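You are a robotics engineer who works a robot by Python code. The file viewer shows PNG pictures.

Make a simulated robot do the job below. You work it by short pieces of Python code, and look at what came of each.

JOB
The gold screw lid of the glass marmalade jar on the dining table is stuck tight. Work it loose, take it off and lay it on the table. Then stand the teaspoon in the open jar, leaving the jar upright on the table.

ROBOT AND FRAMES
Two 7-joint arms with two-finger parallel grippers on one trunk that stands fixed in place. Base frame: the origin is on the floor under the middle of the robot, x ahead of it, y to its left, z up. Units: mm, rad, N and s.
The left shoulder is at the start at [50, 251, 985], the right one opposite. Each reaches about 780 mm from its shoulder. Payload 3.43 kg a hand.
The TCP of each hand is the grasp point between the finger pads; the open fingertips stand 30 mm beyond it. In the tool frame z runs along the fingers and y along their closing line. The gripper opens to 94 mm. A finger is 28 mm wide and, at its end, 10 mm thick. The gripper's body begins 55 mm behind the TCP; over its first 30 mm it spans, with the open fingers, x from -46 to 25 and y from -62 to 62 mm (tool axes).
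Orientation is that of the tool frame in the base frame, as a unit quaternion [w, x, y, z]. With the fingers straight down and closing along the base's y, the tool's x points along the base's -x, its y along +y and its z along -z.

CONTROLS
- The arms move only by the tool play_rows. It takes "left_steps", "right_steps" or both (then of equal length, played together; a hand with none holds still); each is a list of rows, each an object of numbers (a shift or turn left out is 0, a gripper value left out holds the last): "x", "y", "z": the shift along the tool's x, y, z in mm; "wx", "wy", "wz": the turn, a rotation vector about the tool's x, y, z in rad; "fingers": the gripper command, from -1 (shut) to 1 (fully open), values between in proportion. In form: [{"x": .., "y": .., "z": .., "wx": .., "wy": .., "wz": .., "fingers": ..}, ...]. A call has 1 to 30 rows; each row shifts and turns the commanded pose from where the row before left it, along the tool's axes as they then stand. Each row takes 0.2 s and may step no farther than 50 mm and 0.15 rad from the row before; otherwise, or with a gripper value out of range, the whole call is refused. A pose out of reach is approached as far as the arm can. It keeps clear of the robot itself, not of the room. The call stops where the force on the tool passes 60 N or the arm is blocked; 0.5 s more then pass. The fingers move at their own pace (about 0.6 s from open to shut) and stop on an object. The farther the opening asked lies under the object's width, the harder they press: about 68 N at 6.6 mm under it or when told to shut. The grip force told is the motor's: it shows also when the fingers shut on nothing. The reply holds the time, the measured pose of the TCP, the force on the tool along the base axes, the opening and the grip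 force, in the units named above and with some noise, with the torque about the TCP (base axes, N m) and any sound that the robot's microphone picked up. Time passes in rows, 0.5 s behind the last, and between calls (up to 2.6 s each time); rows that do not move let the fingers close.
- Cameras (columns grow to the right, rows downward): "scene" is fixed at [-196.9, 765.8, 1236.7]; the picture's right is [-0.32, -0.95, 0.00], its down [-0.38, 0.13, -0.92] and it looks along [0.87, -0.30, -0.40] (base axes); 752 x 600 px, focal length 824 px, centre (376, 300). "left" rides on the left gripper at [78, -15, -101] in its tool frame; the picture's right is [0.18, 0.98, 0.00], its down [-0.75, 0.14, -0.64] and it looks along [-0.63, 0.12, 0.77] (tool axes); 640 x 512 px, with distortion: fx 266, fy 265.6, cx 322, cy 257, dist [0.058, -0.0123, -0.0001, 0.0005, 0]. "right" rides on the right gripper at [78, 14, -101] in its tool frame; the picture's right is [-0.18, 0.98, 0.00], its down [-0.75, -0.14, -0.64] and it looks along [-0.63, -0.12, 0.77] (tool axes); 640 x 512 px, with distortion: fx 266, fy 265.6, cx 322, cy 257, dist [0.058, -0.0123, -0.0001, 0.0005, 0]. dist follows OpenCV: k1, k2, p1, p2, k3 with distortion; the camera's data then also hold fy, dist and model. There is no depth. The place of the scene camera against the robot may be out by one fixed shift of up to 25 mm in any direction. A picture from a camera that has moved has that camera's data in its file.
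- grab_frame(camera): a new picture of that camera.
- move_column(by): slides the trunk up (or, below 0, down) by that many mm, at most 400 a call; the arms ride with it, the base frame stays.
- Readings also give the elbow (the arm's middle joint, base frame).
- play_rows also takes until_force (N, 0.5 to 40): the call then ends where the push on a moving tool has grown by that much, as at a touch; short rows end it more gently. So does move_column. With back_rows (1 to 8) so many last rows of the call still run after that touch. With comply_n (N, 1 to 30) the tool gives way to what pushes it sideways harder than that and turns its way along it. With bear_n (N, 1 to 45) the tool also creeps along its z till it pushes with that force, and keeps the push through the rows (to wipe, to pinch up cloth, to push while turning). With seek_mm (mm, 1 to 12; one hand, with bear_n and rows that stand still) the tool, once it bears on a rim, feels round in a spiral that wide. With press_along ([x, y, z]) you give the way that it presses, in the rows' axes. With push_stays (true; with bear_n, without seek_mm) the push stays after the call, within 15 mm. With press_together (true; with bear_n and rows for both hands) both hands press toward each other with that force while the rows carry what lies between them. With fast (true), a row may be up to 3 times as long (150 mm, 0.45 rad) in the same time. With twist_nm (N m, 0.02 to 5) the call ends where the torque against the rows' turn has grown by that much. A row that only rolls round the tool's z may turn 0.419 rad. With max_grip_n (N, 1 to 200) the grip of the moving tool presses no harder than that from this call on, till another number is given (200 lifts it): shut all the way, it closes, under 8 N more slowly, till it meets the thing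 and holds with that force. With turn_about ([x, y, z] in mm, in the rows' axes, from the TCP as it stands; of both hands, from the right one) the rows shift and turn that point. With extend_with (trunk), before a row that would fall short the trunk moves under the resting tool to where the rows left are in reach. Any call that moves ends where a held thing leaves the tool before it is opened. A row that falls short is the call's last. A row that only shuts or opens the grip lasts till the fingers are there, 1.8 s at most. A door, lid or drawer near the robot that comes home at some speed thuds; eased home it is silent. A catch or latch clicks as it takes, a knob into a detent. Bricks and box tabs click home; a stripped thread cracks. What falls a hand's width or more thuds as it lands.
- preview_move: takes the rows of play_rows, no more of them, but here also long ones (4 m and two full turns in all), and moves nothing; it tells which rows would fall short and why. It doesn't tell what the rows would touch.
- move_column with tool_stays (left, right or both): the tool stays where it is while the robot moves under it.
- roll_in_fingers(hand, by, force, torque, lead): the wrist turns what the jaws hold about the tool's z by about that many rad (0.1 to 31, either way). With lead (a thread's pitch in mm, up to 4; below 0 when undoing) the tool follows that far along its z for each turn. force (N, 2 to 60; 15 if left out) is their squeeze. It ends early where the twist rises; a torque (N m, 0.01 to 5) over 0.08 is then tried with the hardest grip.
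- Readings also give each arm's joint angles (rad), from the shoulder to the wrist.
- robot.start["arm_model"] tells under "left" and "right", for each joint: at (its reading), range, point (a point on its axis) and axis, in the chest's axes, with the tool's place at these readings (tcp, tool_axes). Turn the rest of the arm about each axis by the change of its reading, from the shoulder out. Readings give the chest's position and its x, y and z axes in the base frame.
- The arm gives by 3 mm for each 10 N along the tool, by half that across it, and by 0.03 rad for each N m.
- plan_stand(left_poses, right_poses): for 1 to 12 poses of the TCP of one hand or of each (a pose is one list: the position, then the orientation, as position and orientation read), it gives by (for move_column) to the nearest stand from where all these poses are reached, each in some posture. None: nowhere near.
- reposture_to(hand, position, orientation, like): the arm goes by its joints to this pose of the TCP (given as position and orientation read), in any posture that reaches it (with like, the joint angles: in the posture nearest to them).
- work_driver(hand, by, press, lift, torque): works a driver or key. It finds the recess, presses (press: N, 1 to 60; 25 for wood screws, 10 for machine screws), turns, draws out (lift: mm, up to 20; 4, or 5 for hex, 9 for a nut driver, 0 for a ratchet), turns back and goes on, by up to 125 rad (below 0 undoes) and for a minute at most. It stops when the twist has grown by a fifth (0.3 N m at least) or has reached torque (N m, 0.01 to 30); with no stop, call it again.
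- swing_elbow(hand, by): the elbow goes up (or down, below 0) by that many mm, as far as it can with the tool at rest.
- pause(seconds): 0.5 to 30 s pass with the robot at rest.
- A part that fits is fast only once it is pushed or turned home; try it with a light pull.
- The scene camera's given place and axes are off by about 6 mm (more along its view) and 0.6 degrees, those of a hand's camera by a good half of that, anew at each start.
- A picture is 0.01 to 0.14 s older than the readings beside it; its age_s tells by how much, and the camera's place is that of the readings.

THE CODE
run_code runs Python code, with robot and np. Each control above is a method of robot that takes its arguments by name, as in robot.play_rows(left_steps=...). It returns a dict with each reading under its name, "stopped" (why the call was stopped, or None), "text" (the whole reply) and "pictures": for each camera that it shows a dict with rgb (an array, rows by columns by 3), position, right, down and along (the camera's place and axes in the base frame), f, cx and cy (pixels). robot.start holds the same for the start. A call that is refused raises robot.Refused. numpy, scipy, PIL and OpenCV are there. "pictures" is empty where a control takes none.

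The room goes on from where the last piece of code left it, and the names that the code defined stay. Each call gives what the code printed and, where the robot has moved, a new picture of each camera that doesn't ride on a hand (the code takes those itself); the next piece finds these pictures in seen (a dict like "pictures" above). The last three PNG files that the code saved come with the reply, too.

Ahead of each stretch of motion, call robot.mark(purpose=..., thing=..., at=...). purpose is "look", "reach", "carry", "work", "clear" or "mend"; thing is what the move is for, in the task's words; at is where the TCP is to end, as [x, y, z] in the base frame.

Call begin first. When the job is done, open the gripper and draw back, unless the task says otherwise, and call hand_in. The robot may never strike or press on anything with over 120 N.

Request:
begin()

```text
The code runs in /workdir/runs/start0.
clock: 0.0
left_position: [335.7, 383.7, 1018.8]
left_orientation: [0.0, -0.001, 1.0, 0.0]
left_force: [-0.7, 0.4, 0.0]
left_ft_torque: [0.0, 0.04, 0.01]
left_opening: 93.9
left_grasp_force: 0.1
left_joint angles: [-0.059, 2.138, 0.452, 1.841, 2.225, -1.731, 0.476]
left_elbow: [79.3, 500.1, 1148.9]
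right_position: [397.6, 67.4, 1066.0]
right_orientation: [0.0, 0.0, 1.0, 0.0]
right_force: [0.4, 0.5, -0.5]
right_ft_torque: [0.01, -0.02, 0.0]
right_opening: 94.0
right_grasp_force: 0.0
right_joint angles: [2.077, -0.206, -1.267, 0.901, -1.269, 2.011, -1.89]
right_elbow: [297.4, -169.5, 1128.8]
trunk travel left (down, up): [-200.0, 232.0]
chest position: [-0.5, 1.1, 985.8]
chest axes: [[1.0, 0.0, 0.0], [0.0, 1.0, 0.0], [0.0, 0.0, 1.0]]
at 0 s; pictures: scene
```

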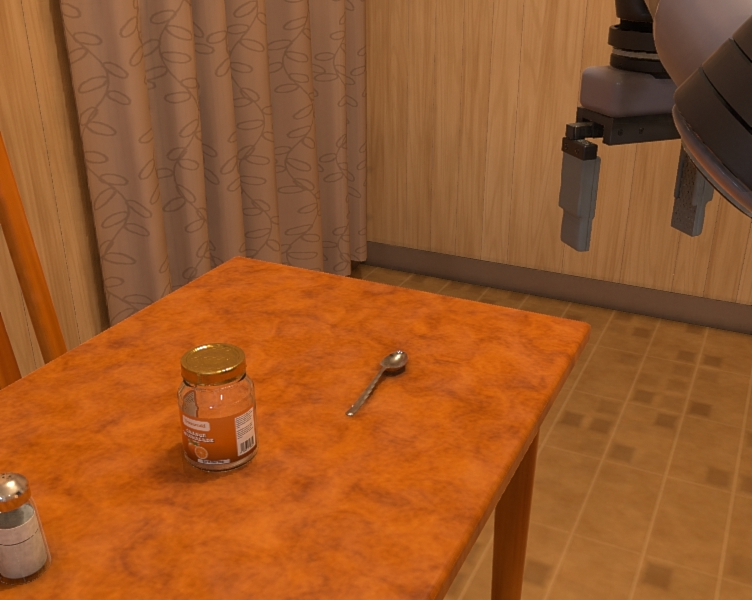

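```python
import pprint, os
from PIL import Image
print(robot.start.keys())
pprint.pprint(robot.start['arm_model'])
print({k:(v if k!='rgb' else v.shape) for k,v in robot.start['pictures']['scene'].items()})
L=robot.grab_frame(camera='left'); R=robot.grab_frame(camera='right')
print(L['text'])
print({k:(v if k!='rgb' else v.shape) for k,v in L['pictures']['left'].items()})
Image.fromarray(L['pictures']['left']['rgb']).resize((1280,1024),Image.LANCZOS).save('l0.png')
Image.fromarray(R['pictures']['right']['rgb']).resize((1280,1024),Image.LANCZOS).save('r0.png')
S0=robot.start['pictures']['scene']
Image.fromarray(S0['rgb']).crop((140,320,440,500)).resize((1500,900),Image.LANCZOS).save('s0.png')
```

```text
dict_keys(['stopped', 'text', 'clock', 'left_position', 'left_orientation', 'left_force', 'left_ft_torque', 'left_opening', 'left_grasp_force', 'left_joint angles', 'left_elbow', 'right_position', 'right_orientation', 'right_force', 'right_ft_torque', 'right_opening', 'right_grasp_force', 'right_joint angles', 'right_elbow', 'trunk travel left (down, up)', 'chest position', 'chest axes', 'pictures', 'arm_model'])
{'left': {'at': [-0.05882,
                 2.13768,
                 0.45221,
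                 1.84185,
                 2.22477,
                 -1.73154,
                 0.47665],
          'axis': [[0.0, -1.0, 0.0],
                   [0.9983, 0.0, -0.0587],
                   [-0.0315, -0.8436, -0.536],
                   [0.3916, 0.483, -0.7832],
                   [-0.8776, 0.4518, -0.1602],
                   [-0.4577, -0.8891, -0.0005],
                   [-0.0002, -0.0004, 1.0]],
          'point': [[50.0, 186.7, 0.0],
                    [50.0, 251.1, 0.0],
                    [52.8, 326.5, 47.9],
                    [77.8, 497.5, 165.8],
                    [164.2, 470.9, 192.6],
                    [336.1, 382.4, 224.0],
                    [336.1, 382.4, 169.0]],
          'range': [[-1.15192, 2.96706],
                    [-0.40143, 2.56563],
                    [-2.56563, 2.56563],
                    [0.03491, 2.51327],
                    [-2.86234, 2.86234],
                    [-2.00713, 2.00713],
                    [-3.00197, 3.00197]],
          'slides': [False, False, False, False, False, False, False],
          'tcp': [336.1, 382.5, 34.0],
          'tool_axes': [[-1.0, -0.0012, -0.0002],
                        [-0.0012, 1.0, 0.0004],
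                        [0.0002, 0.0004, -1.0]]},
 'right': {'at': [2.07712,
                  -0.20543,
                  -1.26798,
                  0.90094,
                  -1.2692,
                  2.00992,
                  -1.89054],
           'axis': [[0.0, -1.0, 0.0],
                    [0.4849, 0.0, -0.8746],
                    [0.8562, 0.2039, 0.4747],
                    [-0.4097, -0.292, 0.8642],
                    [0.2848, 0.8591, 0.4252],
                    [-0.9492, 0.3147, 0.0],
                    [0.0, 0.0001, -1.0]],
           'point': [[50.0, -186.7, 0.0],
                     [50.0, -251.1, 0.0],
                     [126.4, -232.9, 42.4],
                     [298.5, -171.8, 144.6],
                     [342.1, -101.0, 189.2],
                     [397.9, 67.2, 272.5],
                     [397.9, 67.3, 217.5]],
           'range': [[-1.15192, 2.96706],
                     [-0.40143, 2.56563],
                     [-2.56563, 2.56563],
                     [0.03491, 2.51327],
                     [-2.86234, 2.86234],
                     [-2.00713, 2.00713],
                     [-3.00197, 3.00197]],
           'slides': [False, False, False, False, False, False, False],
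           'tcp': [397.9, 67.3, 82.5],
           'tool_axes': [[-1.0, 0.0003, 0.0],
                         [0.0003, 1.0, 0.0001],
                         [0.0, 0.0001, -1.0]]}}
{'position': array([-196.9,  765.8, 1236.7]), 'right': array([-0.3229, -0.9464,  0.    ]), 'down': array([-0.3799,  0.1296, -0.9159]), 'along': array([ 0.8668, -0.2957, -0.4014]), 'f': 824.2, 'cx': 376.0, 'cy': 300.0, 'age_s': 0.041, 'rgb': (600, 752, 3)}
taken
{'position': array([ 258.7,  366.7, 1120.2]), 'right': array([-1.842e-01,  9.829e-01, -3.000e-04]), 'down': array([0.7533, 0.1414, 0.6423]), 'along': array([ 0.6314,  0.1181, -0.7664]), 'f': 266.0, 'cx': 322.0, 'cy': 257.0, 'fy': 265.6, 'dist': array([ 0.058 , -0.0123, -0.0001,  0.0005,  0.    ]), 'model': 'radial', 'age_s': 0.022, 'rgb': (512, 640, 3)}
at 0 s; pictures: l0.png, r0.png, s0.png
```

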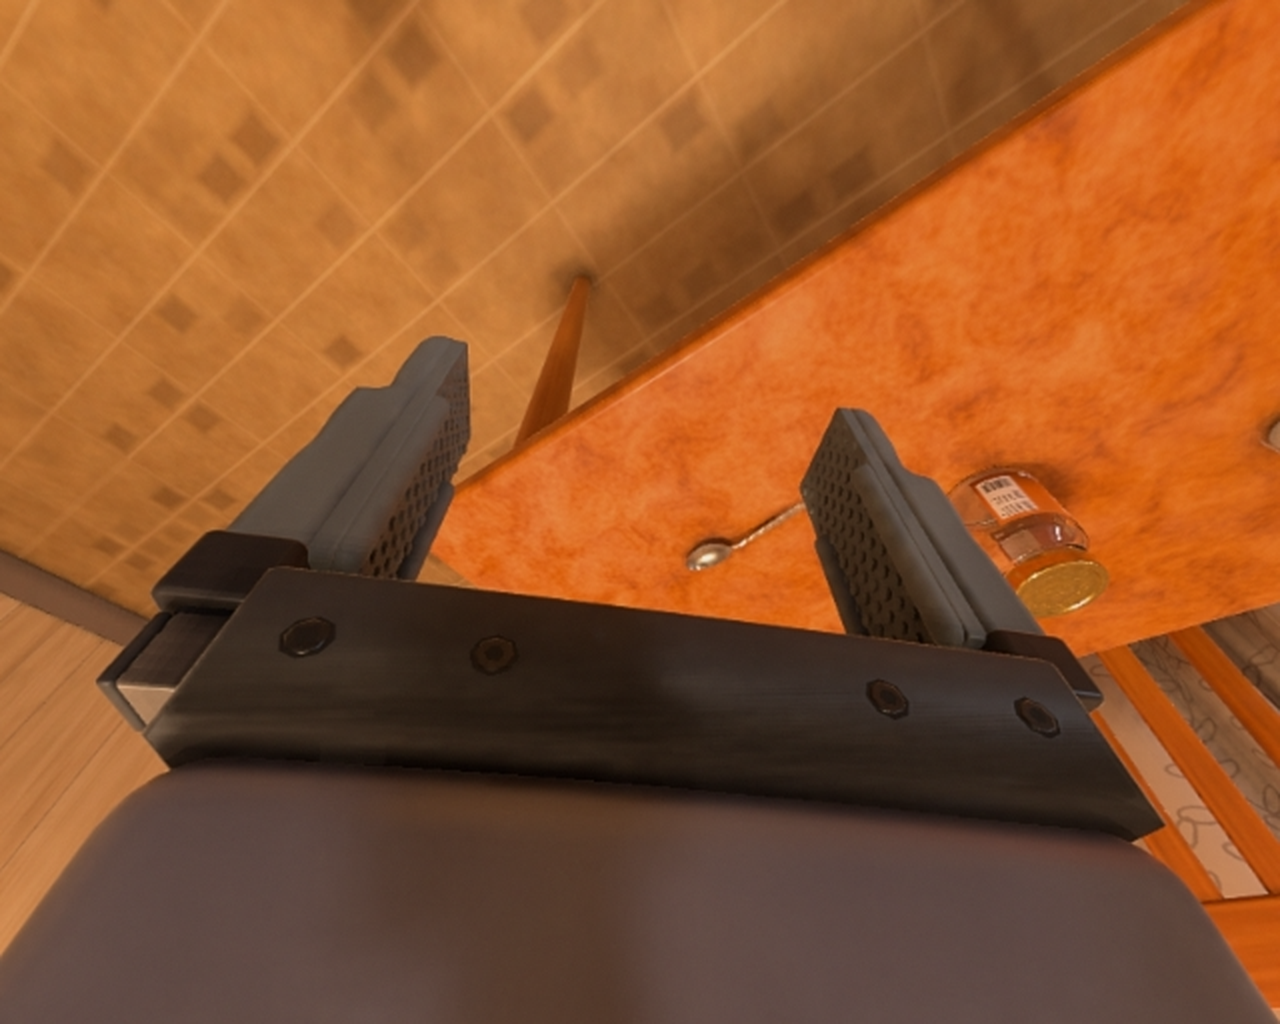

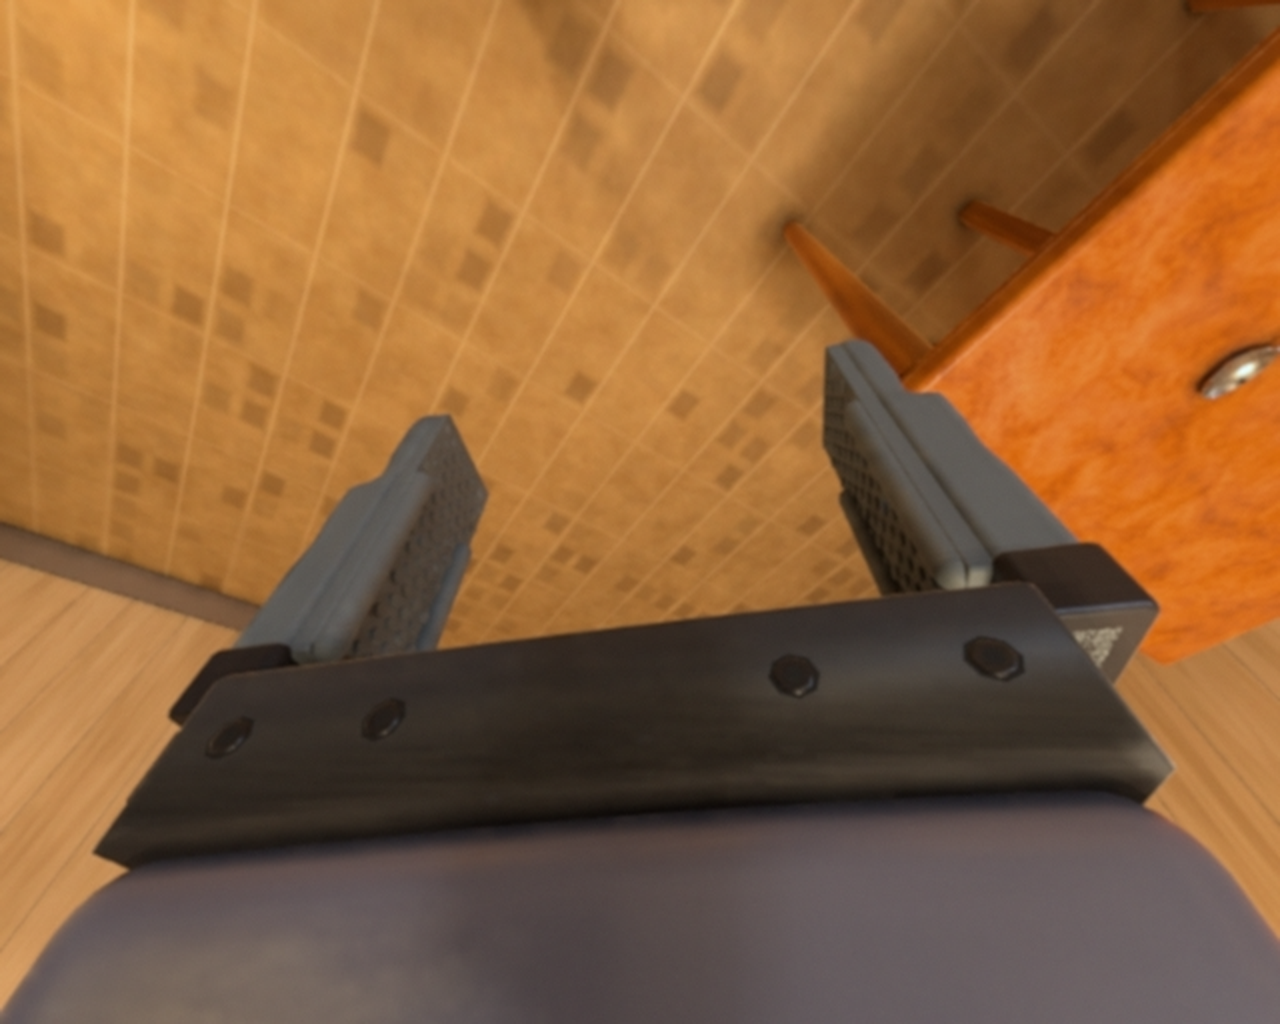

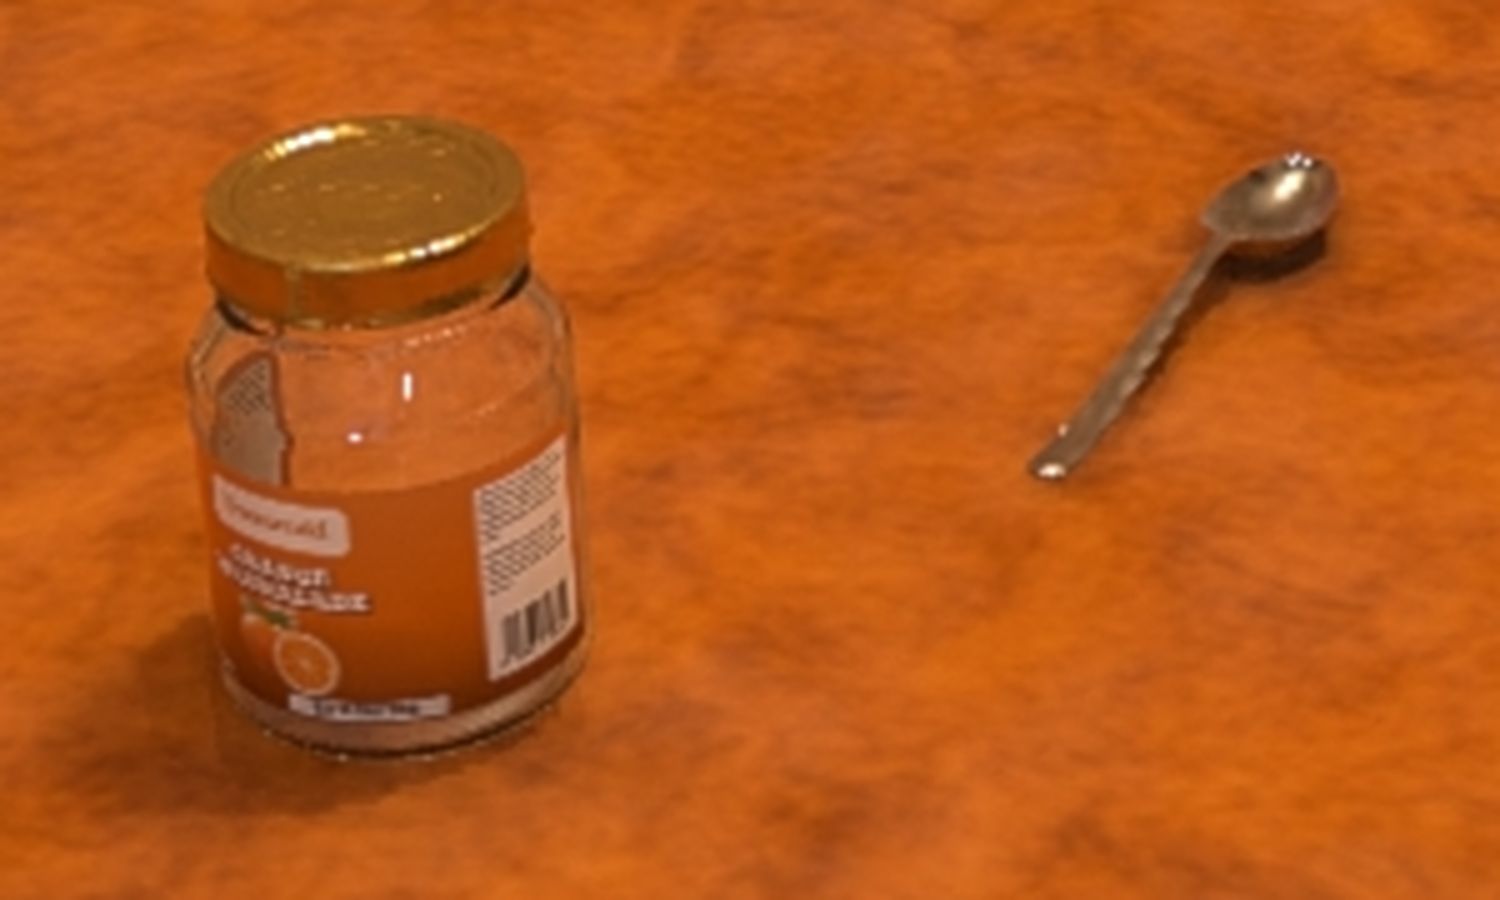

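```python
import cv2
from scipy.spatial.transform import Rotation as Rot
from scipy.optimize import least_squares
L0=L['pictures']['left']; R0=R['pictures']['right']
def axes(c):
    M=np.array([c['right'],c['down'],c['along']],float).T
    u,s,vt=np.linalg.svd(M); return u@vt
def ray(c,u,v):
    if 'dist' in c:
        K=np.array([[c['f'],0,c['cx']],[0,c['fy'],c['cy']],[0,0,1.]])
        x,y=cv2.undistortPointsIter(np.array([[[u,v]]],float),K,np.array(c['dist'],float),None,None,(cv2.TERM_CRITERIA_COUNT|cv2.TERM_CRITERIA_EPS,100,1e-9))[0,0]
    else:
        x,y=(u-c['cx'])/c['f'],(v-c['cy'])/c['f']
    d=axes(c)@np.array([x,y,1.]); return np.array(c['position'],float),d/np.linalg.norm(d)
def proj(c,P):
    P=np.atleast_2d(np.array(P,float)); q=(P-np.array(c['position']))@axes(c)
    x,y=q[:,0]/q[:,2],q[:,1]/q[:,2]
    if 'dist' in c:
        k1,k2,p1,p2,k3=c['dist']; r2=x*x+y*y; f=1+k1*r2+k2*r2**2+k3*r2**3
        x,y=x*f+2*p1*x*y+p2*(r2+2*x*x), y*f+p1*(r2+2*y*y)+2*p2*x*y
        return np.c_[c['cx']+c['f']*x,c['cy']+c['fy']*y]
    return np.c_[c['cx']+c['f']*x,c['cy']+c['f']*y]
def tri(*obs):
    A=np.zeros((3,3));b=np.zeros(3);rs=[]
    for c,u,v in obs:
        o,d=ray(c,u,v);M=np.eye(3)-np.outer(d,d);A+=M;b+=M@o;rs.append((o,M))
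    p=np.linalg.solve(A,b);return p.round(1),[round(float(np.linalg.norm(M@(p-o))),1) for o,M in rs]
def onz(c,u,v,z):
    o,d=ray(c,u,v);return o+d*(z-o[2])/d[2]
def crop(c,box,s,name):
    im=Image.fromarray(c['rgb']).crop(box); im=im.resize((im.width*s,im.height*s),Image.BICUBIC); im.save(name); return im
print('bowl',tri((S0,394.5,360),(L0,354,277.5),(R0,620,186)))
print('bowl LR',tri((L0,354,277.5),(R0,620,186)))
print('bowl SL',tri((S0,394.5,360),(L0,354,277.5)))
print('lid',tri((S0,213,358.3),(L0,531,293.5)))
print('corner',tri((S0,590,324),(R0,456,194)))
print('far corner',tri((S0,239,256),(R0,582,331)))
crop(L0,(450,210,580,330),8,'l0.png');crop(L0,(330,230,420,300),10,'l1.png')
```

```text
bowl (array([577.4, 478. , 791.3]), [8.5, 10.1, 5.4])
bowl LR (array([588.4, 488.7, 771.6]), [3.9, 3.9])
bowl SL (array([561.9, 480.7, 803.1]), [6.7, 6.7])
lid (array([475.8, 688.8, 881.2]), [8.0, 8.0])
corner (array([540.2, 242.9, 818.1]), [10.3, 10.3])
far corner (array([981. , 581.6, 786.6]), [8.4, 8.4])
at 0 s; pictures: l0.png, l1.png
```

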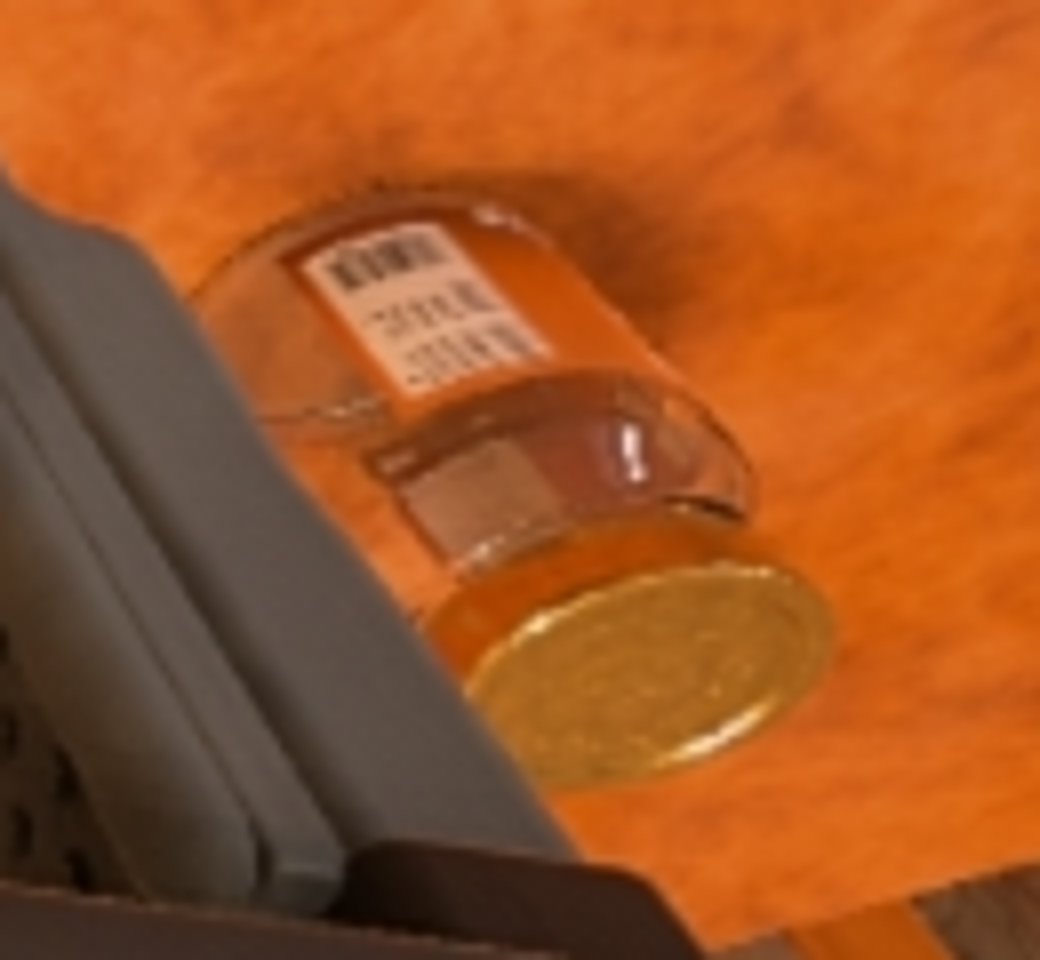

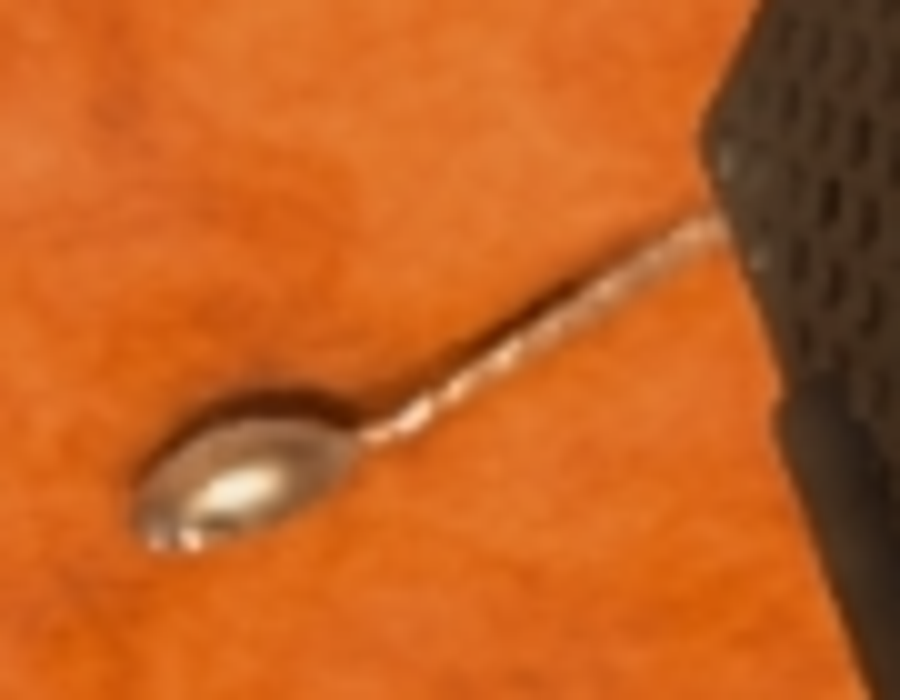

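```python
crop(S0,(540,90,730,270),6,'s0.png')
crop(R0,(400,150,640,350),5,'r0.png')
crop(S0,(520,290,620,370),8,'s1.png')
tcp=np.array([335.7,383.7,1018.8])
for sy in (1,-1):
  for yy in (47,57):
    for xx in (-14,14):
        print(sy*yy,xx,proj(S0,tcp+[xx,sy*yy,-30]).round(1), proj(L0,tcp+[xx,sy*yy,-30]).round(1)*2)
```

```text
47 -14 [[566.4 283. ]] [[830.2 413. ]]
47 14 [[548.4 270.5]] [[793. 492.]]
57 -14 [[555.1 284.5]] [[864.6 418.6]]
57 14 [[537.5 272. ]] [[823.8 496.8]]
-47 -14 [[667.  268.8]] [[483.  352.6]]
-47 14 [[646.3 257.4]] [[484.2 444.6]]
-57 -14 [[677.2 267.4]] [[442.2 345.2]]
-57 14 [[656.2 256. ]] [[448.2 439. ]]
at 0 s; pictures: s0.png, r0.png, s1.png
```

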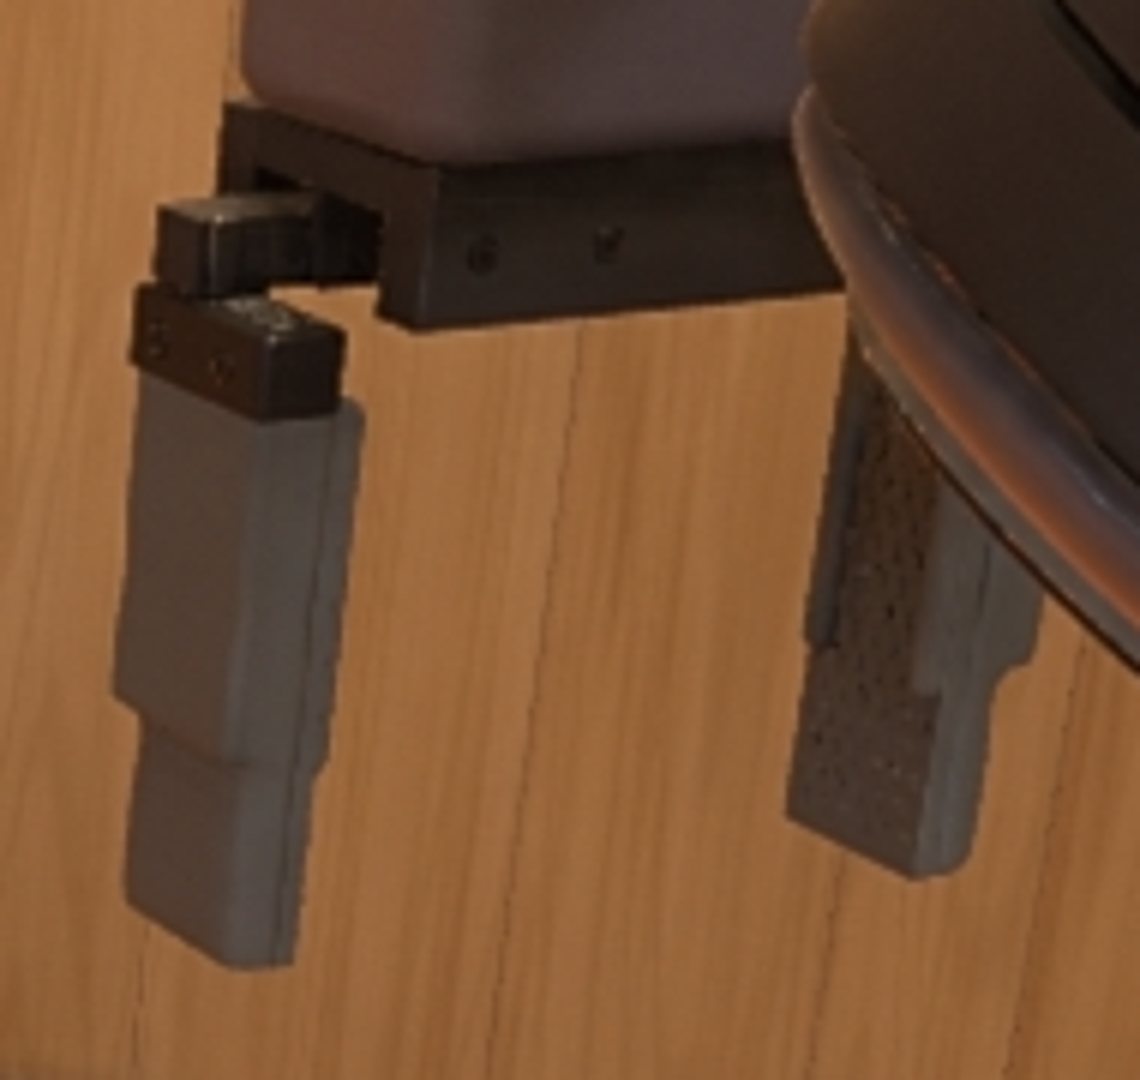

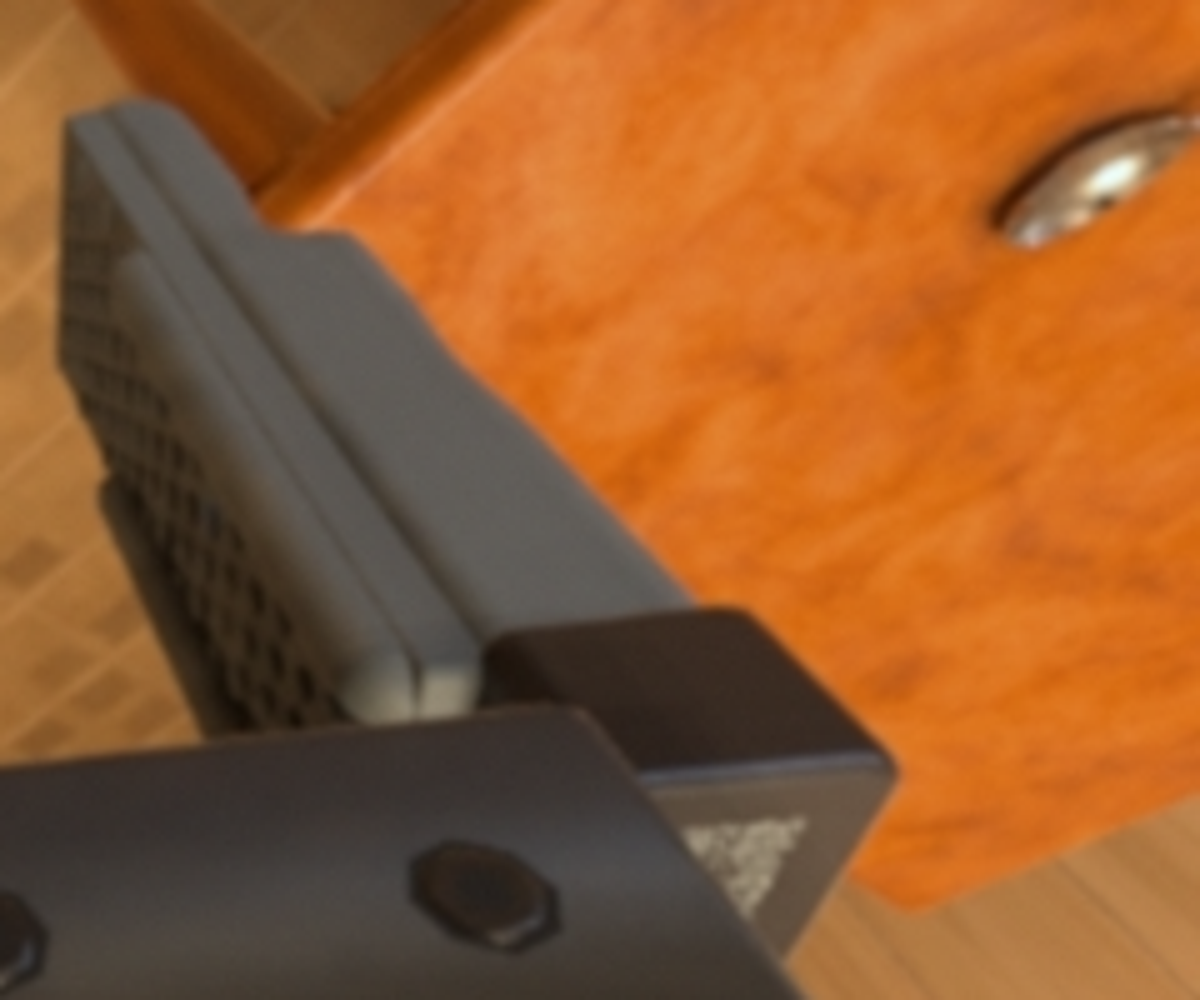

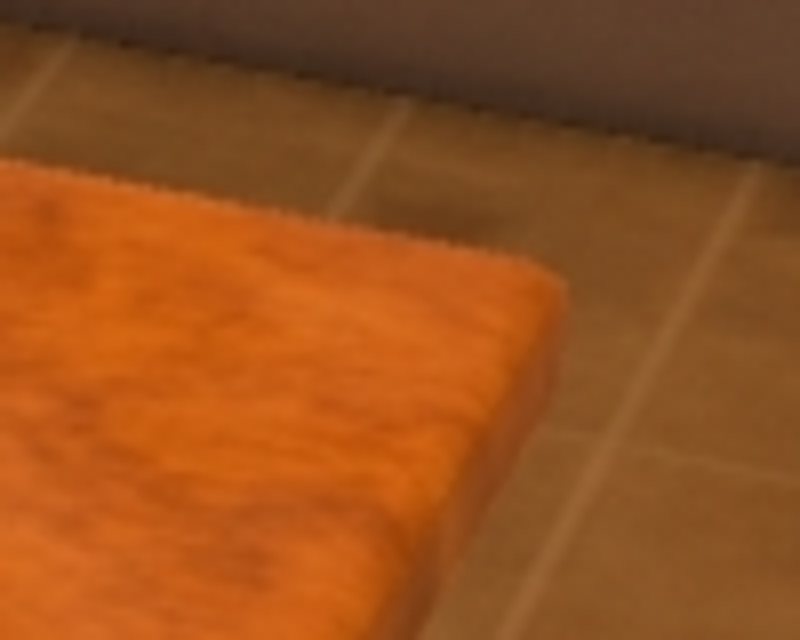

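```python
def adj(c,p):
    c=dict(c); M=Rot.from_rotvec(p[3:6]).as_matrix()@axes(c)
    c['position']=np.array(c['position'])+p[:3]; c['right'],c['down'],c['along']=M.T; return c
tips=[((-14,47),(588.2,250.2)),((-14,57),(577.8,250.9)),((14,57),(560.3,240.3)),((-14,-47),(692.3,236.2)),((14,-47),(670.7,225.3)),((-14,-57),(701.5,234.5))]
pts={'bowl':[('S',394.2,359.6),('L',354.2,277.6),('R',619.2,185.5)],
 'neck':[('S',383.2,367.3),('L',365.7,273.2)],
 'lid':[('S',212.8,357.9),('L',530.2,293.5)],
 'far':[('S',239,255.5),('R',582,332)],
 'corner':[('S',589.5,323.5),('R',457,197)],
 'bc1':[('S',238.2,455.5),('L',503.5,237.3)],
 'bc2':[('S',234.5,418),('L',518.3,253.8)],
 'bc3':[('S',253,406.5),('L',500.5,259)],
}
names=list(pts)
cams0={'S':S0,'L':L0,'R':R0}
X0=np.concatenate([tri(*[(cams0[a],u,v) for a,u,v in pts[n]])[0] for n in names])
def res(x):
    cs={'S':adj(S0,x[:6]),'L':adj(L0,x[6:12]),'R':adj(R0,x[12:18])}
    r=[x[:3]/15,x[3:6]/0.008,x[6:9]/2,x[9:12]/0.005,x[12:15]/2,x[15:18]/0.005]
    for (xx,yy),uv in tips: r.append((proj(cs['S'],tcp+[xx,yy,-30])[0]-uv)/1.5)
    P=x[18:].reshape(-1,3)
    for n,p in zip(names,P):
        for a,u,v in pts[n]: r.append((proj(cs[a],p)[0]-[u,v])/(2 if n=='corner' else 0.8))
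    d=dict(zip(names,P))
    r.append([(d['far'][2]-d['corner'][2])/2,(d['bowl'][2]-d['corner'][2]-8)/3])
    return np.concatenate(r)
sol=least_squares(res,np.r_[np.zeros(18),X0],x_scale=np.r_[[1,1,1,.001,.001,.001]*3,np.ones(len(X0))])
x=sol.x;print(x[:18].round(4).reshape(3,6),sol.cost)
for n,p in zip(names,x[18:].reshape(-1,3)):print(n,p.round(1))
S1,L1,R1=adj(S0,x[:6]),adj(L0,x[6:12]),adj(R0,x[12:18])
def ortho(c,z,x0,x1,y0,y1,s=1.):
    xs=np.arange(x1,x0,-1/s);ys=np.arange(y1,y0,-1/s)
    X,Y=np.meshgrid(xs,ys,indexing='ij');uv=proj(c,np.c_[X.ravel(),Y.ravel(),np.full(X.size,z)]).astype(np.float32)
    return cv2.remap(c['rgb'],uv[:,0].reshape(X.shape),uv[:,1].reshape(X.shape),cv2.INTER_CUBIC)
z=x[18:].reshape(-1,3)[names.index('corner')][2]
Image.fromarray(np.hstack([ortho(c,z,100,900,200,1000,0.8) for c in (S1,L1,R1)])).save('o.png')
```

```text
[[ 1.40195e+01  1.05644e+01 -2.56754e+01  1.64000e-02 -2.40000e-03
  -8.30000e-03]
 [ 1.41550e+00  1.36020e+00  1.72510e+00  4.60000e-03 -6.60000e-03
   1.30000e-03]
 [ 3.24200e-01  8.74000e-02  7.47300e-01  1.00000e-03  1.00000e-04
   5.40000e-03]] 30.21770034682473
bowl [588.6 491.4 774.6]
neck [575.3 509.5 774. ]
lid [485.1 703.2 867.5]
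far [987.7 592.7 774.1]
corner [566.4 254.6 776.2]
bc1 [454.7 693.3 780.1]
bc2 [454.7 693.3 820.1]
bc3 [467.4 674.  820.8]
at 0 s; pictures: o.png
```

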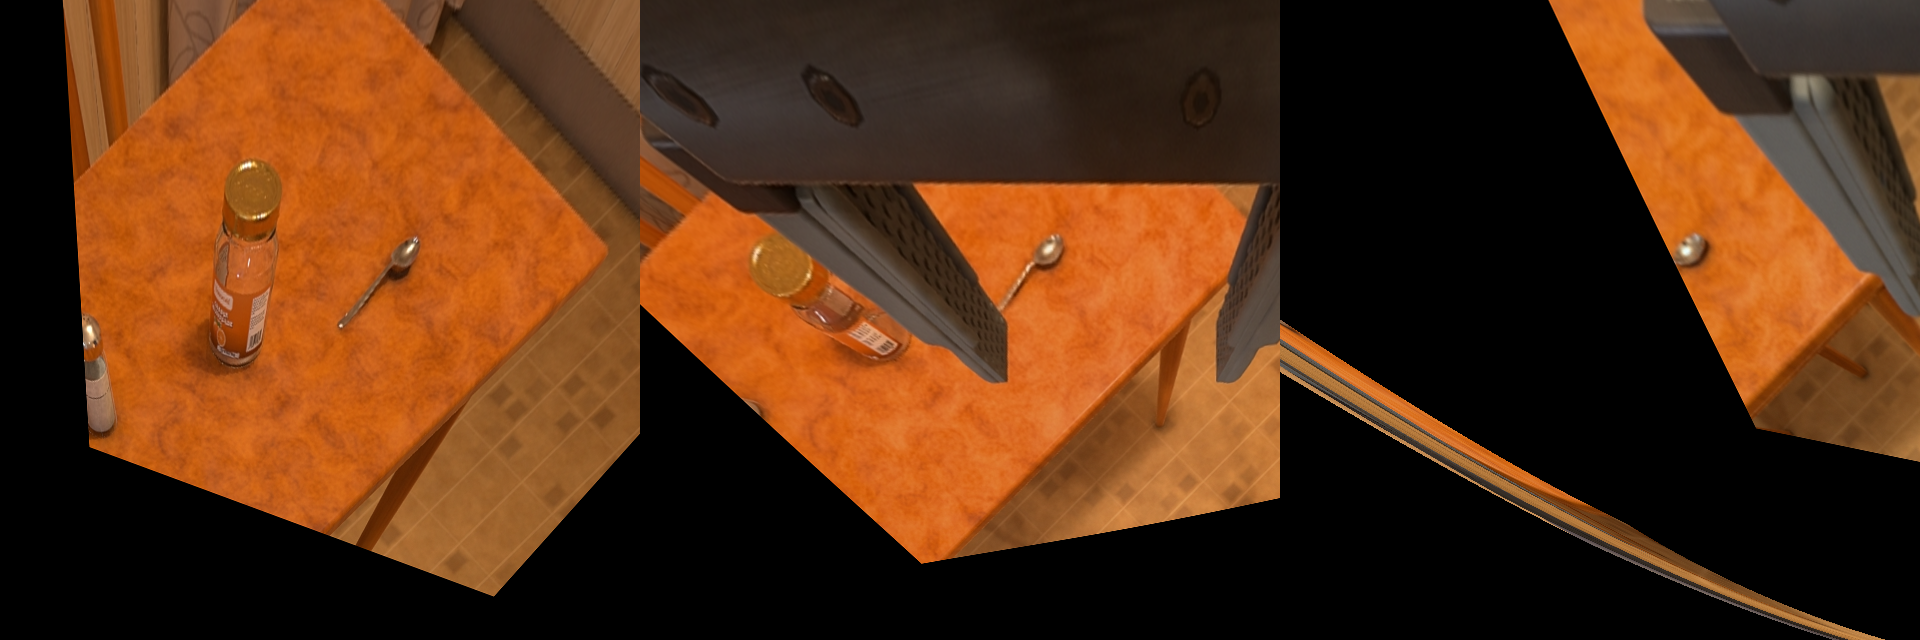

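```python
def hp(im):
    g=np.log(im[...,0].astype(np.float32)*.5+im[...,1]*1.0+10)
    return cv2.GaussianBlur(g,(0,0),1.5)-cv2.GaussianBlur(g,(0,0),10)
def tmask(im):
    r,g,b=[im[...,i].astype(float) for i in range(3)]
    return ((r>140)&(g/(r+1)<0.60)&(b/(r+1)<0.36)).astype(np.uint8)
def match(ca,cb,z,box=(150,950,200,950),h=24,sr=12,step=25,excl=None,th=0.7):
    x0,x1,y0,y1=box
    A=ortho(ca,z,*box);B=ortho(cb,z,*box);a,b=hp(A),hp(B);ma,mb=tmask(A),tmask(B);out=[]
    for i in range(h+sr,A.shape[0]-h-sr,step):
        for j in range(h+sr,A.shape[1]-h-sr,step):
            if ma[i-h-5:i+h+5,j-h-5:j+h+5].mean()<.995 or mb[i-h-sr:i+h+sr,j-h-sr:j+h+sr].mean()<.995: continue
            m=cv2.matchTemplate(b[i-h-sr:i+h+sr+1,j-h-sr:j+h+sr+1],a[i-h:i+h+1,j-h:j+h+1],cv2.TM_CCOEFF_NORMED)
            k,l=np.unravel_index(m.argmax(),m.shape)
            if m.max()<th or k in(0,2*sr) or l in (0,2*sr):continue
            dk=.5*(m[k-1,l]-m[k+1,l])/(m[k-1,l]-2*m[k,l]+m[k+1,l]);dl=.5*(m[k,l-1]-m[k,l+1])/(m[k,l-1]-2*m[k,l]+m[k,l+1])
            Pa=[x1-i,y1-j,z];Pb=[x1-(i+k-sr+dk),y1-(j+l-sr+dl),z]
            out.append((proj(ca,Pa)[0],proj(cb,Pb)[0],np.array(Pa),np.array(Pb)-Pa))
    return out
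mSL=match(S1,L1,770);mSR=match(S1,R1,770)
print(len(mSL),len(mSR))
def onz_many(c,uv,z):
    uv=np.array(uv,float)
    if 'dist' in c:
        K=np.array([[c['f'],0,c['cx']],[0,c['fy'],c['cy']],[0,0,1.]])
        xy=cv2.undistortPointsIter(uv.reshape(-1,1,2),K,np.array(c['dist'],float),None,None,(3,50,1e-9)).reshape(-1,2)
    else: xy=(uv-[c['cx'],c['cy']])/c['f']
    d=np.c_[xy,np.ones(len(xy))]@axes(c).T;o=np.array(c['position'])
    return o+d*((z-o[2])/d[:,2])[:,None]
def res2(x):
    cs={'S':adj(S0,x[:6]),'L':adj(L0,x[6:12]),'R':adj(R0,x[12:18])};z=x[18]
    r=[x[:3]/15,x[3:6]/0.008,x[6:9]/2,x[9:12]/0.005,x[12:15]/2,x[15:18]/0.005]
    for (xx,yy),uv in tips: r.append((proj(cs['S'],tcp+[xx,yy,-30])[0]-uv)/1.5)
    for m,k in((mSL,'L'),(mSR,'R')):
        if m: r.append((onz_many(cs['S'],[q[0] for q in m],z)-onz_many(cs[k],[q[1] for q in m],z))[:,:2].ravel()/1.0)
    return np.concatenate(r)
sol=least_squares(res2,np.r_[x[:18],770],x_scale=np.r_[[1,1,1,.001,.001,.001]*3,1],loss='soft_l1')
x2=sol.x;print(x2[:18].round(4).reshape(3,6),x2[18],sol.cost,np.std(sol.fun[30:]),sol.fun[18:30].round(1))
print('sd z',np.sqrt(np.linalg.inv(sol.jac.T@sol.jac)[18,18]))
S1,L1,R1=adj(S0,x2[:6]),adj(L0,x2[6:12]),adj(R0,x2[12:18])
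cs={'S':S1,'L':L1,'R':R1}
for n in names: print(n,tri(*[(cs[a],u,v) for a,u,v in pts[n]]))
```

```text
Traceback (most recent call last):
  File "code5", line 21, in <module>
    mSL=match(S1,L1,770);mSR=match(S1,R1,770)
  File "code5", line 14, in match
    m=cv2.matchTemplate(b[i-h-sr:i+h+sr+1,j-h-sr:j+h+sr+1],a[i-h:i+h+1,j-h:j+h+1],cv2.TM_CCOEFF_NORMED)
cv2.error: OpenCV(4.12.0) /io/opencv/modules/imgproc/src/templmatch.cpp:1168: error: (-215:Assertion failed) (depth == CV_8U || depth == CV_32F) && type == _templ.type() && _img.dims() <= 2 in function 'matchTemplate'
at 0 s; pictures: none, as the robot has not moved
```

```python
def hp(im):
    g=np.log(im[...,0].astype(np.float32)*.5+im[...,1]*1.0+10).astype(np.float32)
    return cv2.GaussianBlur(g,(0,0),1.5)-cv2.GaussianBlur(g,(0,0),10)
mSL=match(S1,L1,770);mSR=match(S1,R1,770)
print(len(mSL),len(mSR))
def onz_many(c,uv,z):
    uv=np.array(uv,float)
    if 'dist' in c:
        K=np.array([[c['f'],0,c['cx']],[0,c['fy'],c['cy']],[0,0,1.]])
        xy=cv2.undistortPointsIter(uv.reshape(-1,1,2),K,np.array(c['dist'],float),None,None,(3,50,1e-9)).reshape(-1,2)
    else: xy=(uv-[c['cx'],c['cy']])/c['f']
    d=np.c_[xy,np.ones(len(xy))]@axes(c).T;o=np.array(c['position'])
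    return o+d*((z-o[2])/d[:,2])[:,None]
def res2(x):
    cs={'S':adj(S0,x[:6]),'L':adj(L0,x[6:12]),'R':adj(R0,x[12:18])};z=x[18]
    r=[x[:3]/15,x[3:6]/0.008,x[6:9]/2,x[9:12]/0.005,x[12:15]/2,x[15:18]/0.005]
    for (xx,yy),uv in tips: r.append((proj(cs['S'],tcp+[xx,yy,-30])[0]-uv)/1.5)
    for m,k in((mSL,'L'),(mSR,'R')):
        if m: r.append((onz_many(cs['S'],[q[0] for q in m],z)-onz_many(cs[k],[q[1] for q in m],z))[:,:2].ravel()/1.0)
    return np.concatenate(r)
sol=least_squares(res2,np.r_[x[:18],770],x_scale=np.r_[[1,1,1,.001,.001,.001]*3,1],loss='soft_l1')
x2=sol.x;print(x2[:18].round(4).reshape(3,6),x2[18],sol.cost,np.std(sol.fun[30:]),sol.fun[18:30].round(1))
print('sd z',np.sqrt(np.linalg.inv(sol.jac.T@sol.jac)[18,18]))
S1,L1,R1=adj(S0,x2[:6]),adj(L0,x2[6:12]),adj(R0,x2[12:18])
cs={'S':S1,'L':L1,'R':R1}
for n in names: print(n,tri(*[(cs[a],u,v) for a,u,v in pts[n]]))
```

```text
74 20
[[ 3.70000e-02  1.59381e+01 -1.62421e+01  7.60000e-03  1.14000e-02
   2.80000e-03]
 [ 9.59200e-01  4.47420e+00 -1.44640e+00 -2.80000e-03 -3.30000e-03
   1.30000e-03]
 [ 2.13360e+00  8.86100e-01 -6.45000e-02 -7.30000e-03  8.60000e-03
  -1.80000e-03]] 750.8248010543133 14.412027092303473 0.2554691802271093 [ 1.  -0.2  0.5  0.3 -0.1 -0.4 -1.4  0.1 -1.3  0.2 -0.7  0.3]
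sd z 2.7488831592218372
bowl (array([594.3, 493.8, 761.7]), [0.5, 0.6, 0.5])
neck (array([578.6, 512.2, 763. ]), [0.7, 0.7])
lid (array([488.1, 710.7, 856.8]), [0.4, 0.4])
far (array([1012.3,  601.1,  751.2]), [0.0, 0.0])
corner (array([559.7, 253.6, 781.9]), [5.4, 5.4])
bc1 (array([456.4, 699.5, 767.5]), [0.1, 0.1])
bc2 (array([456.6, 699.7, 808.6]), [0.1, 0.1])
bc3 (array([469.5, 680.1, 809.6]), [0.1, 0.1])
at 0 s; pictures: none, as the robot has not moved
```

```python
from PIL import ImageDraw
ZT=750.8
def circ(cx,cy,z,r,n=90):
    t=np.linspace(0,2*np.pi,n);return np.c_[cx+r*np.cos(t),cy+r*np.sin(t),np.full(n,z)]
def overlay(c,box,s,curves,name):
    im=Image.fromarray(c['rgb']).crop(box); im=im.resize((im.width*s,im.height*s),Image.BICUBIC);d=ImageDraw.Draw(im)
    for P,col in curves:
        uv=(proj(c,P)+.5-box[:2])*s
        if len(uv)==1: d.ellipse([*(uv[0]-3),*(uv[0]+3)],outline=col)
        else: d.line([tuple(q) for q in uv],fill=col,width=1)
    im.save(name)
J=(488.1,710.7)
cv=[(circ(*J,856.5,30),'cyan'),(circ(*J,843,30),'cyan'),(circ(*J,826,35),'lime'),(circ(*J,756,35),'lime')]
overlay(S1,(160,330,280,485),7,cv,'s0.png');overlay(L1,(450,210,580,330),8,cv,'l0.png')
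print('handle end',onz(S1,349.5,414.3,ZT+2),'tip',onz(S1,404,351.5,ZT+11),'salt',onz(S1,24,562,ZT))
crop(S0,(330,335,425,430),10,'s1.png')
```

```text
handle end [513.01616451 572.95923671 752.8       ] tip [610.04083012 475.75949793 761.8       ] salt [389.43699193 887.19503595 750.8       ]
at 0 s; pictures: s0.png, l0.png, s1.png
```

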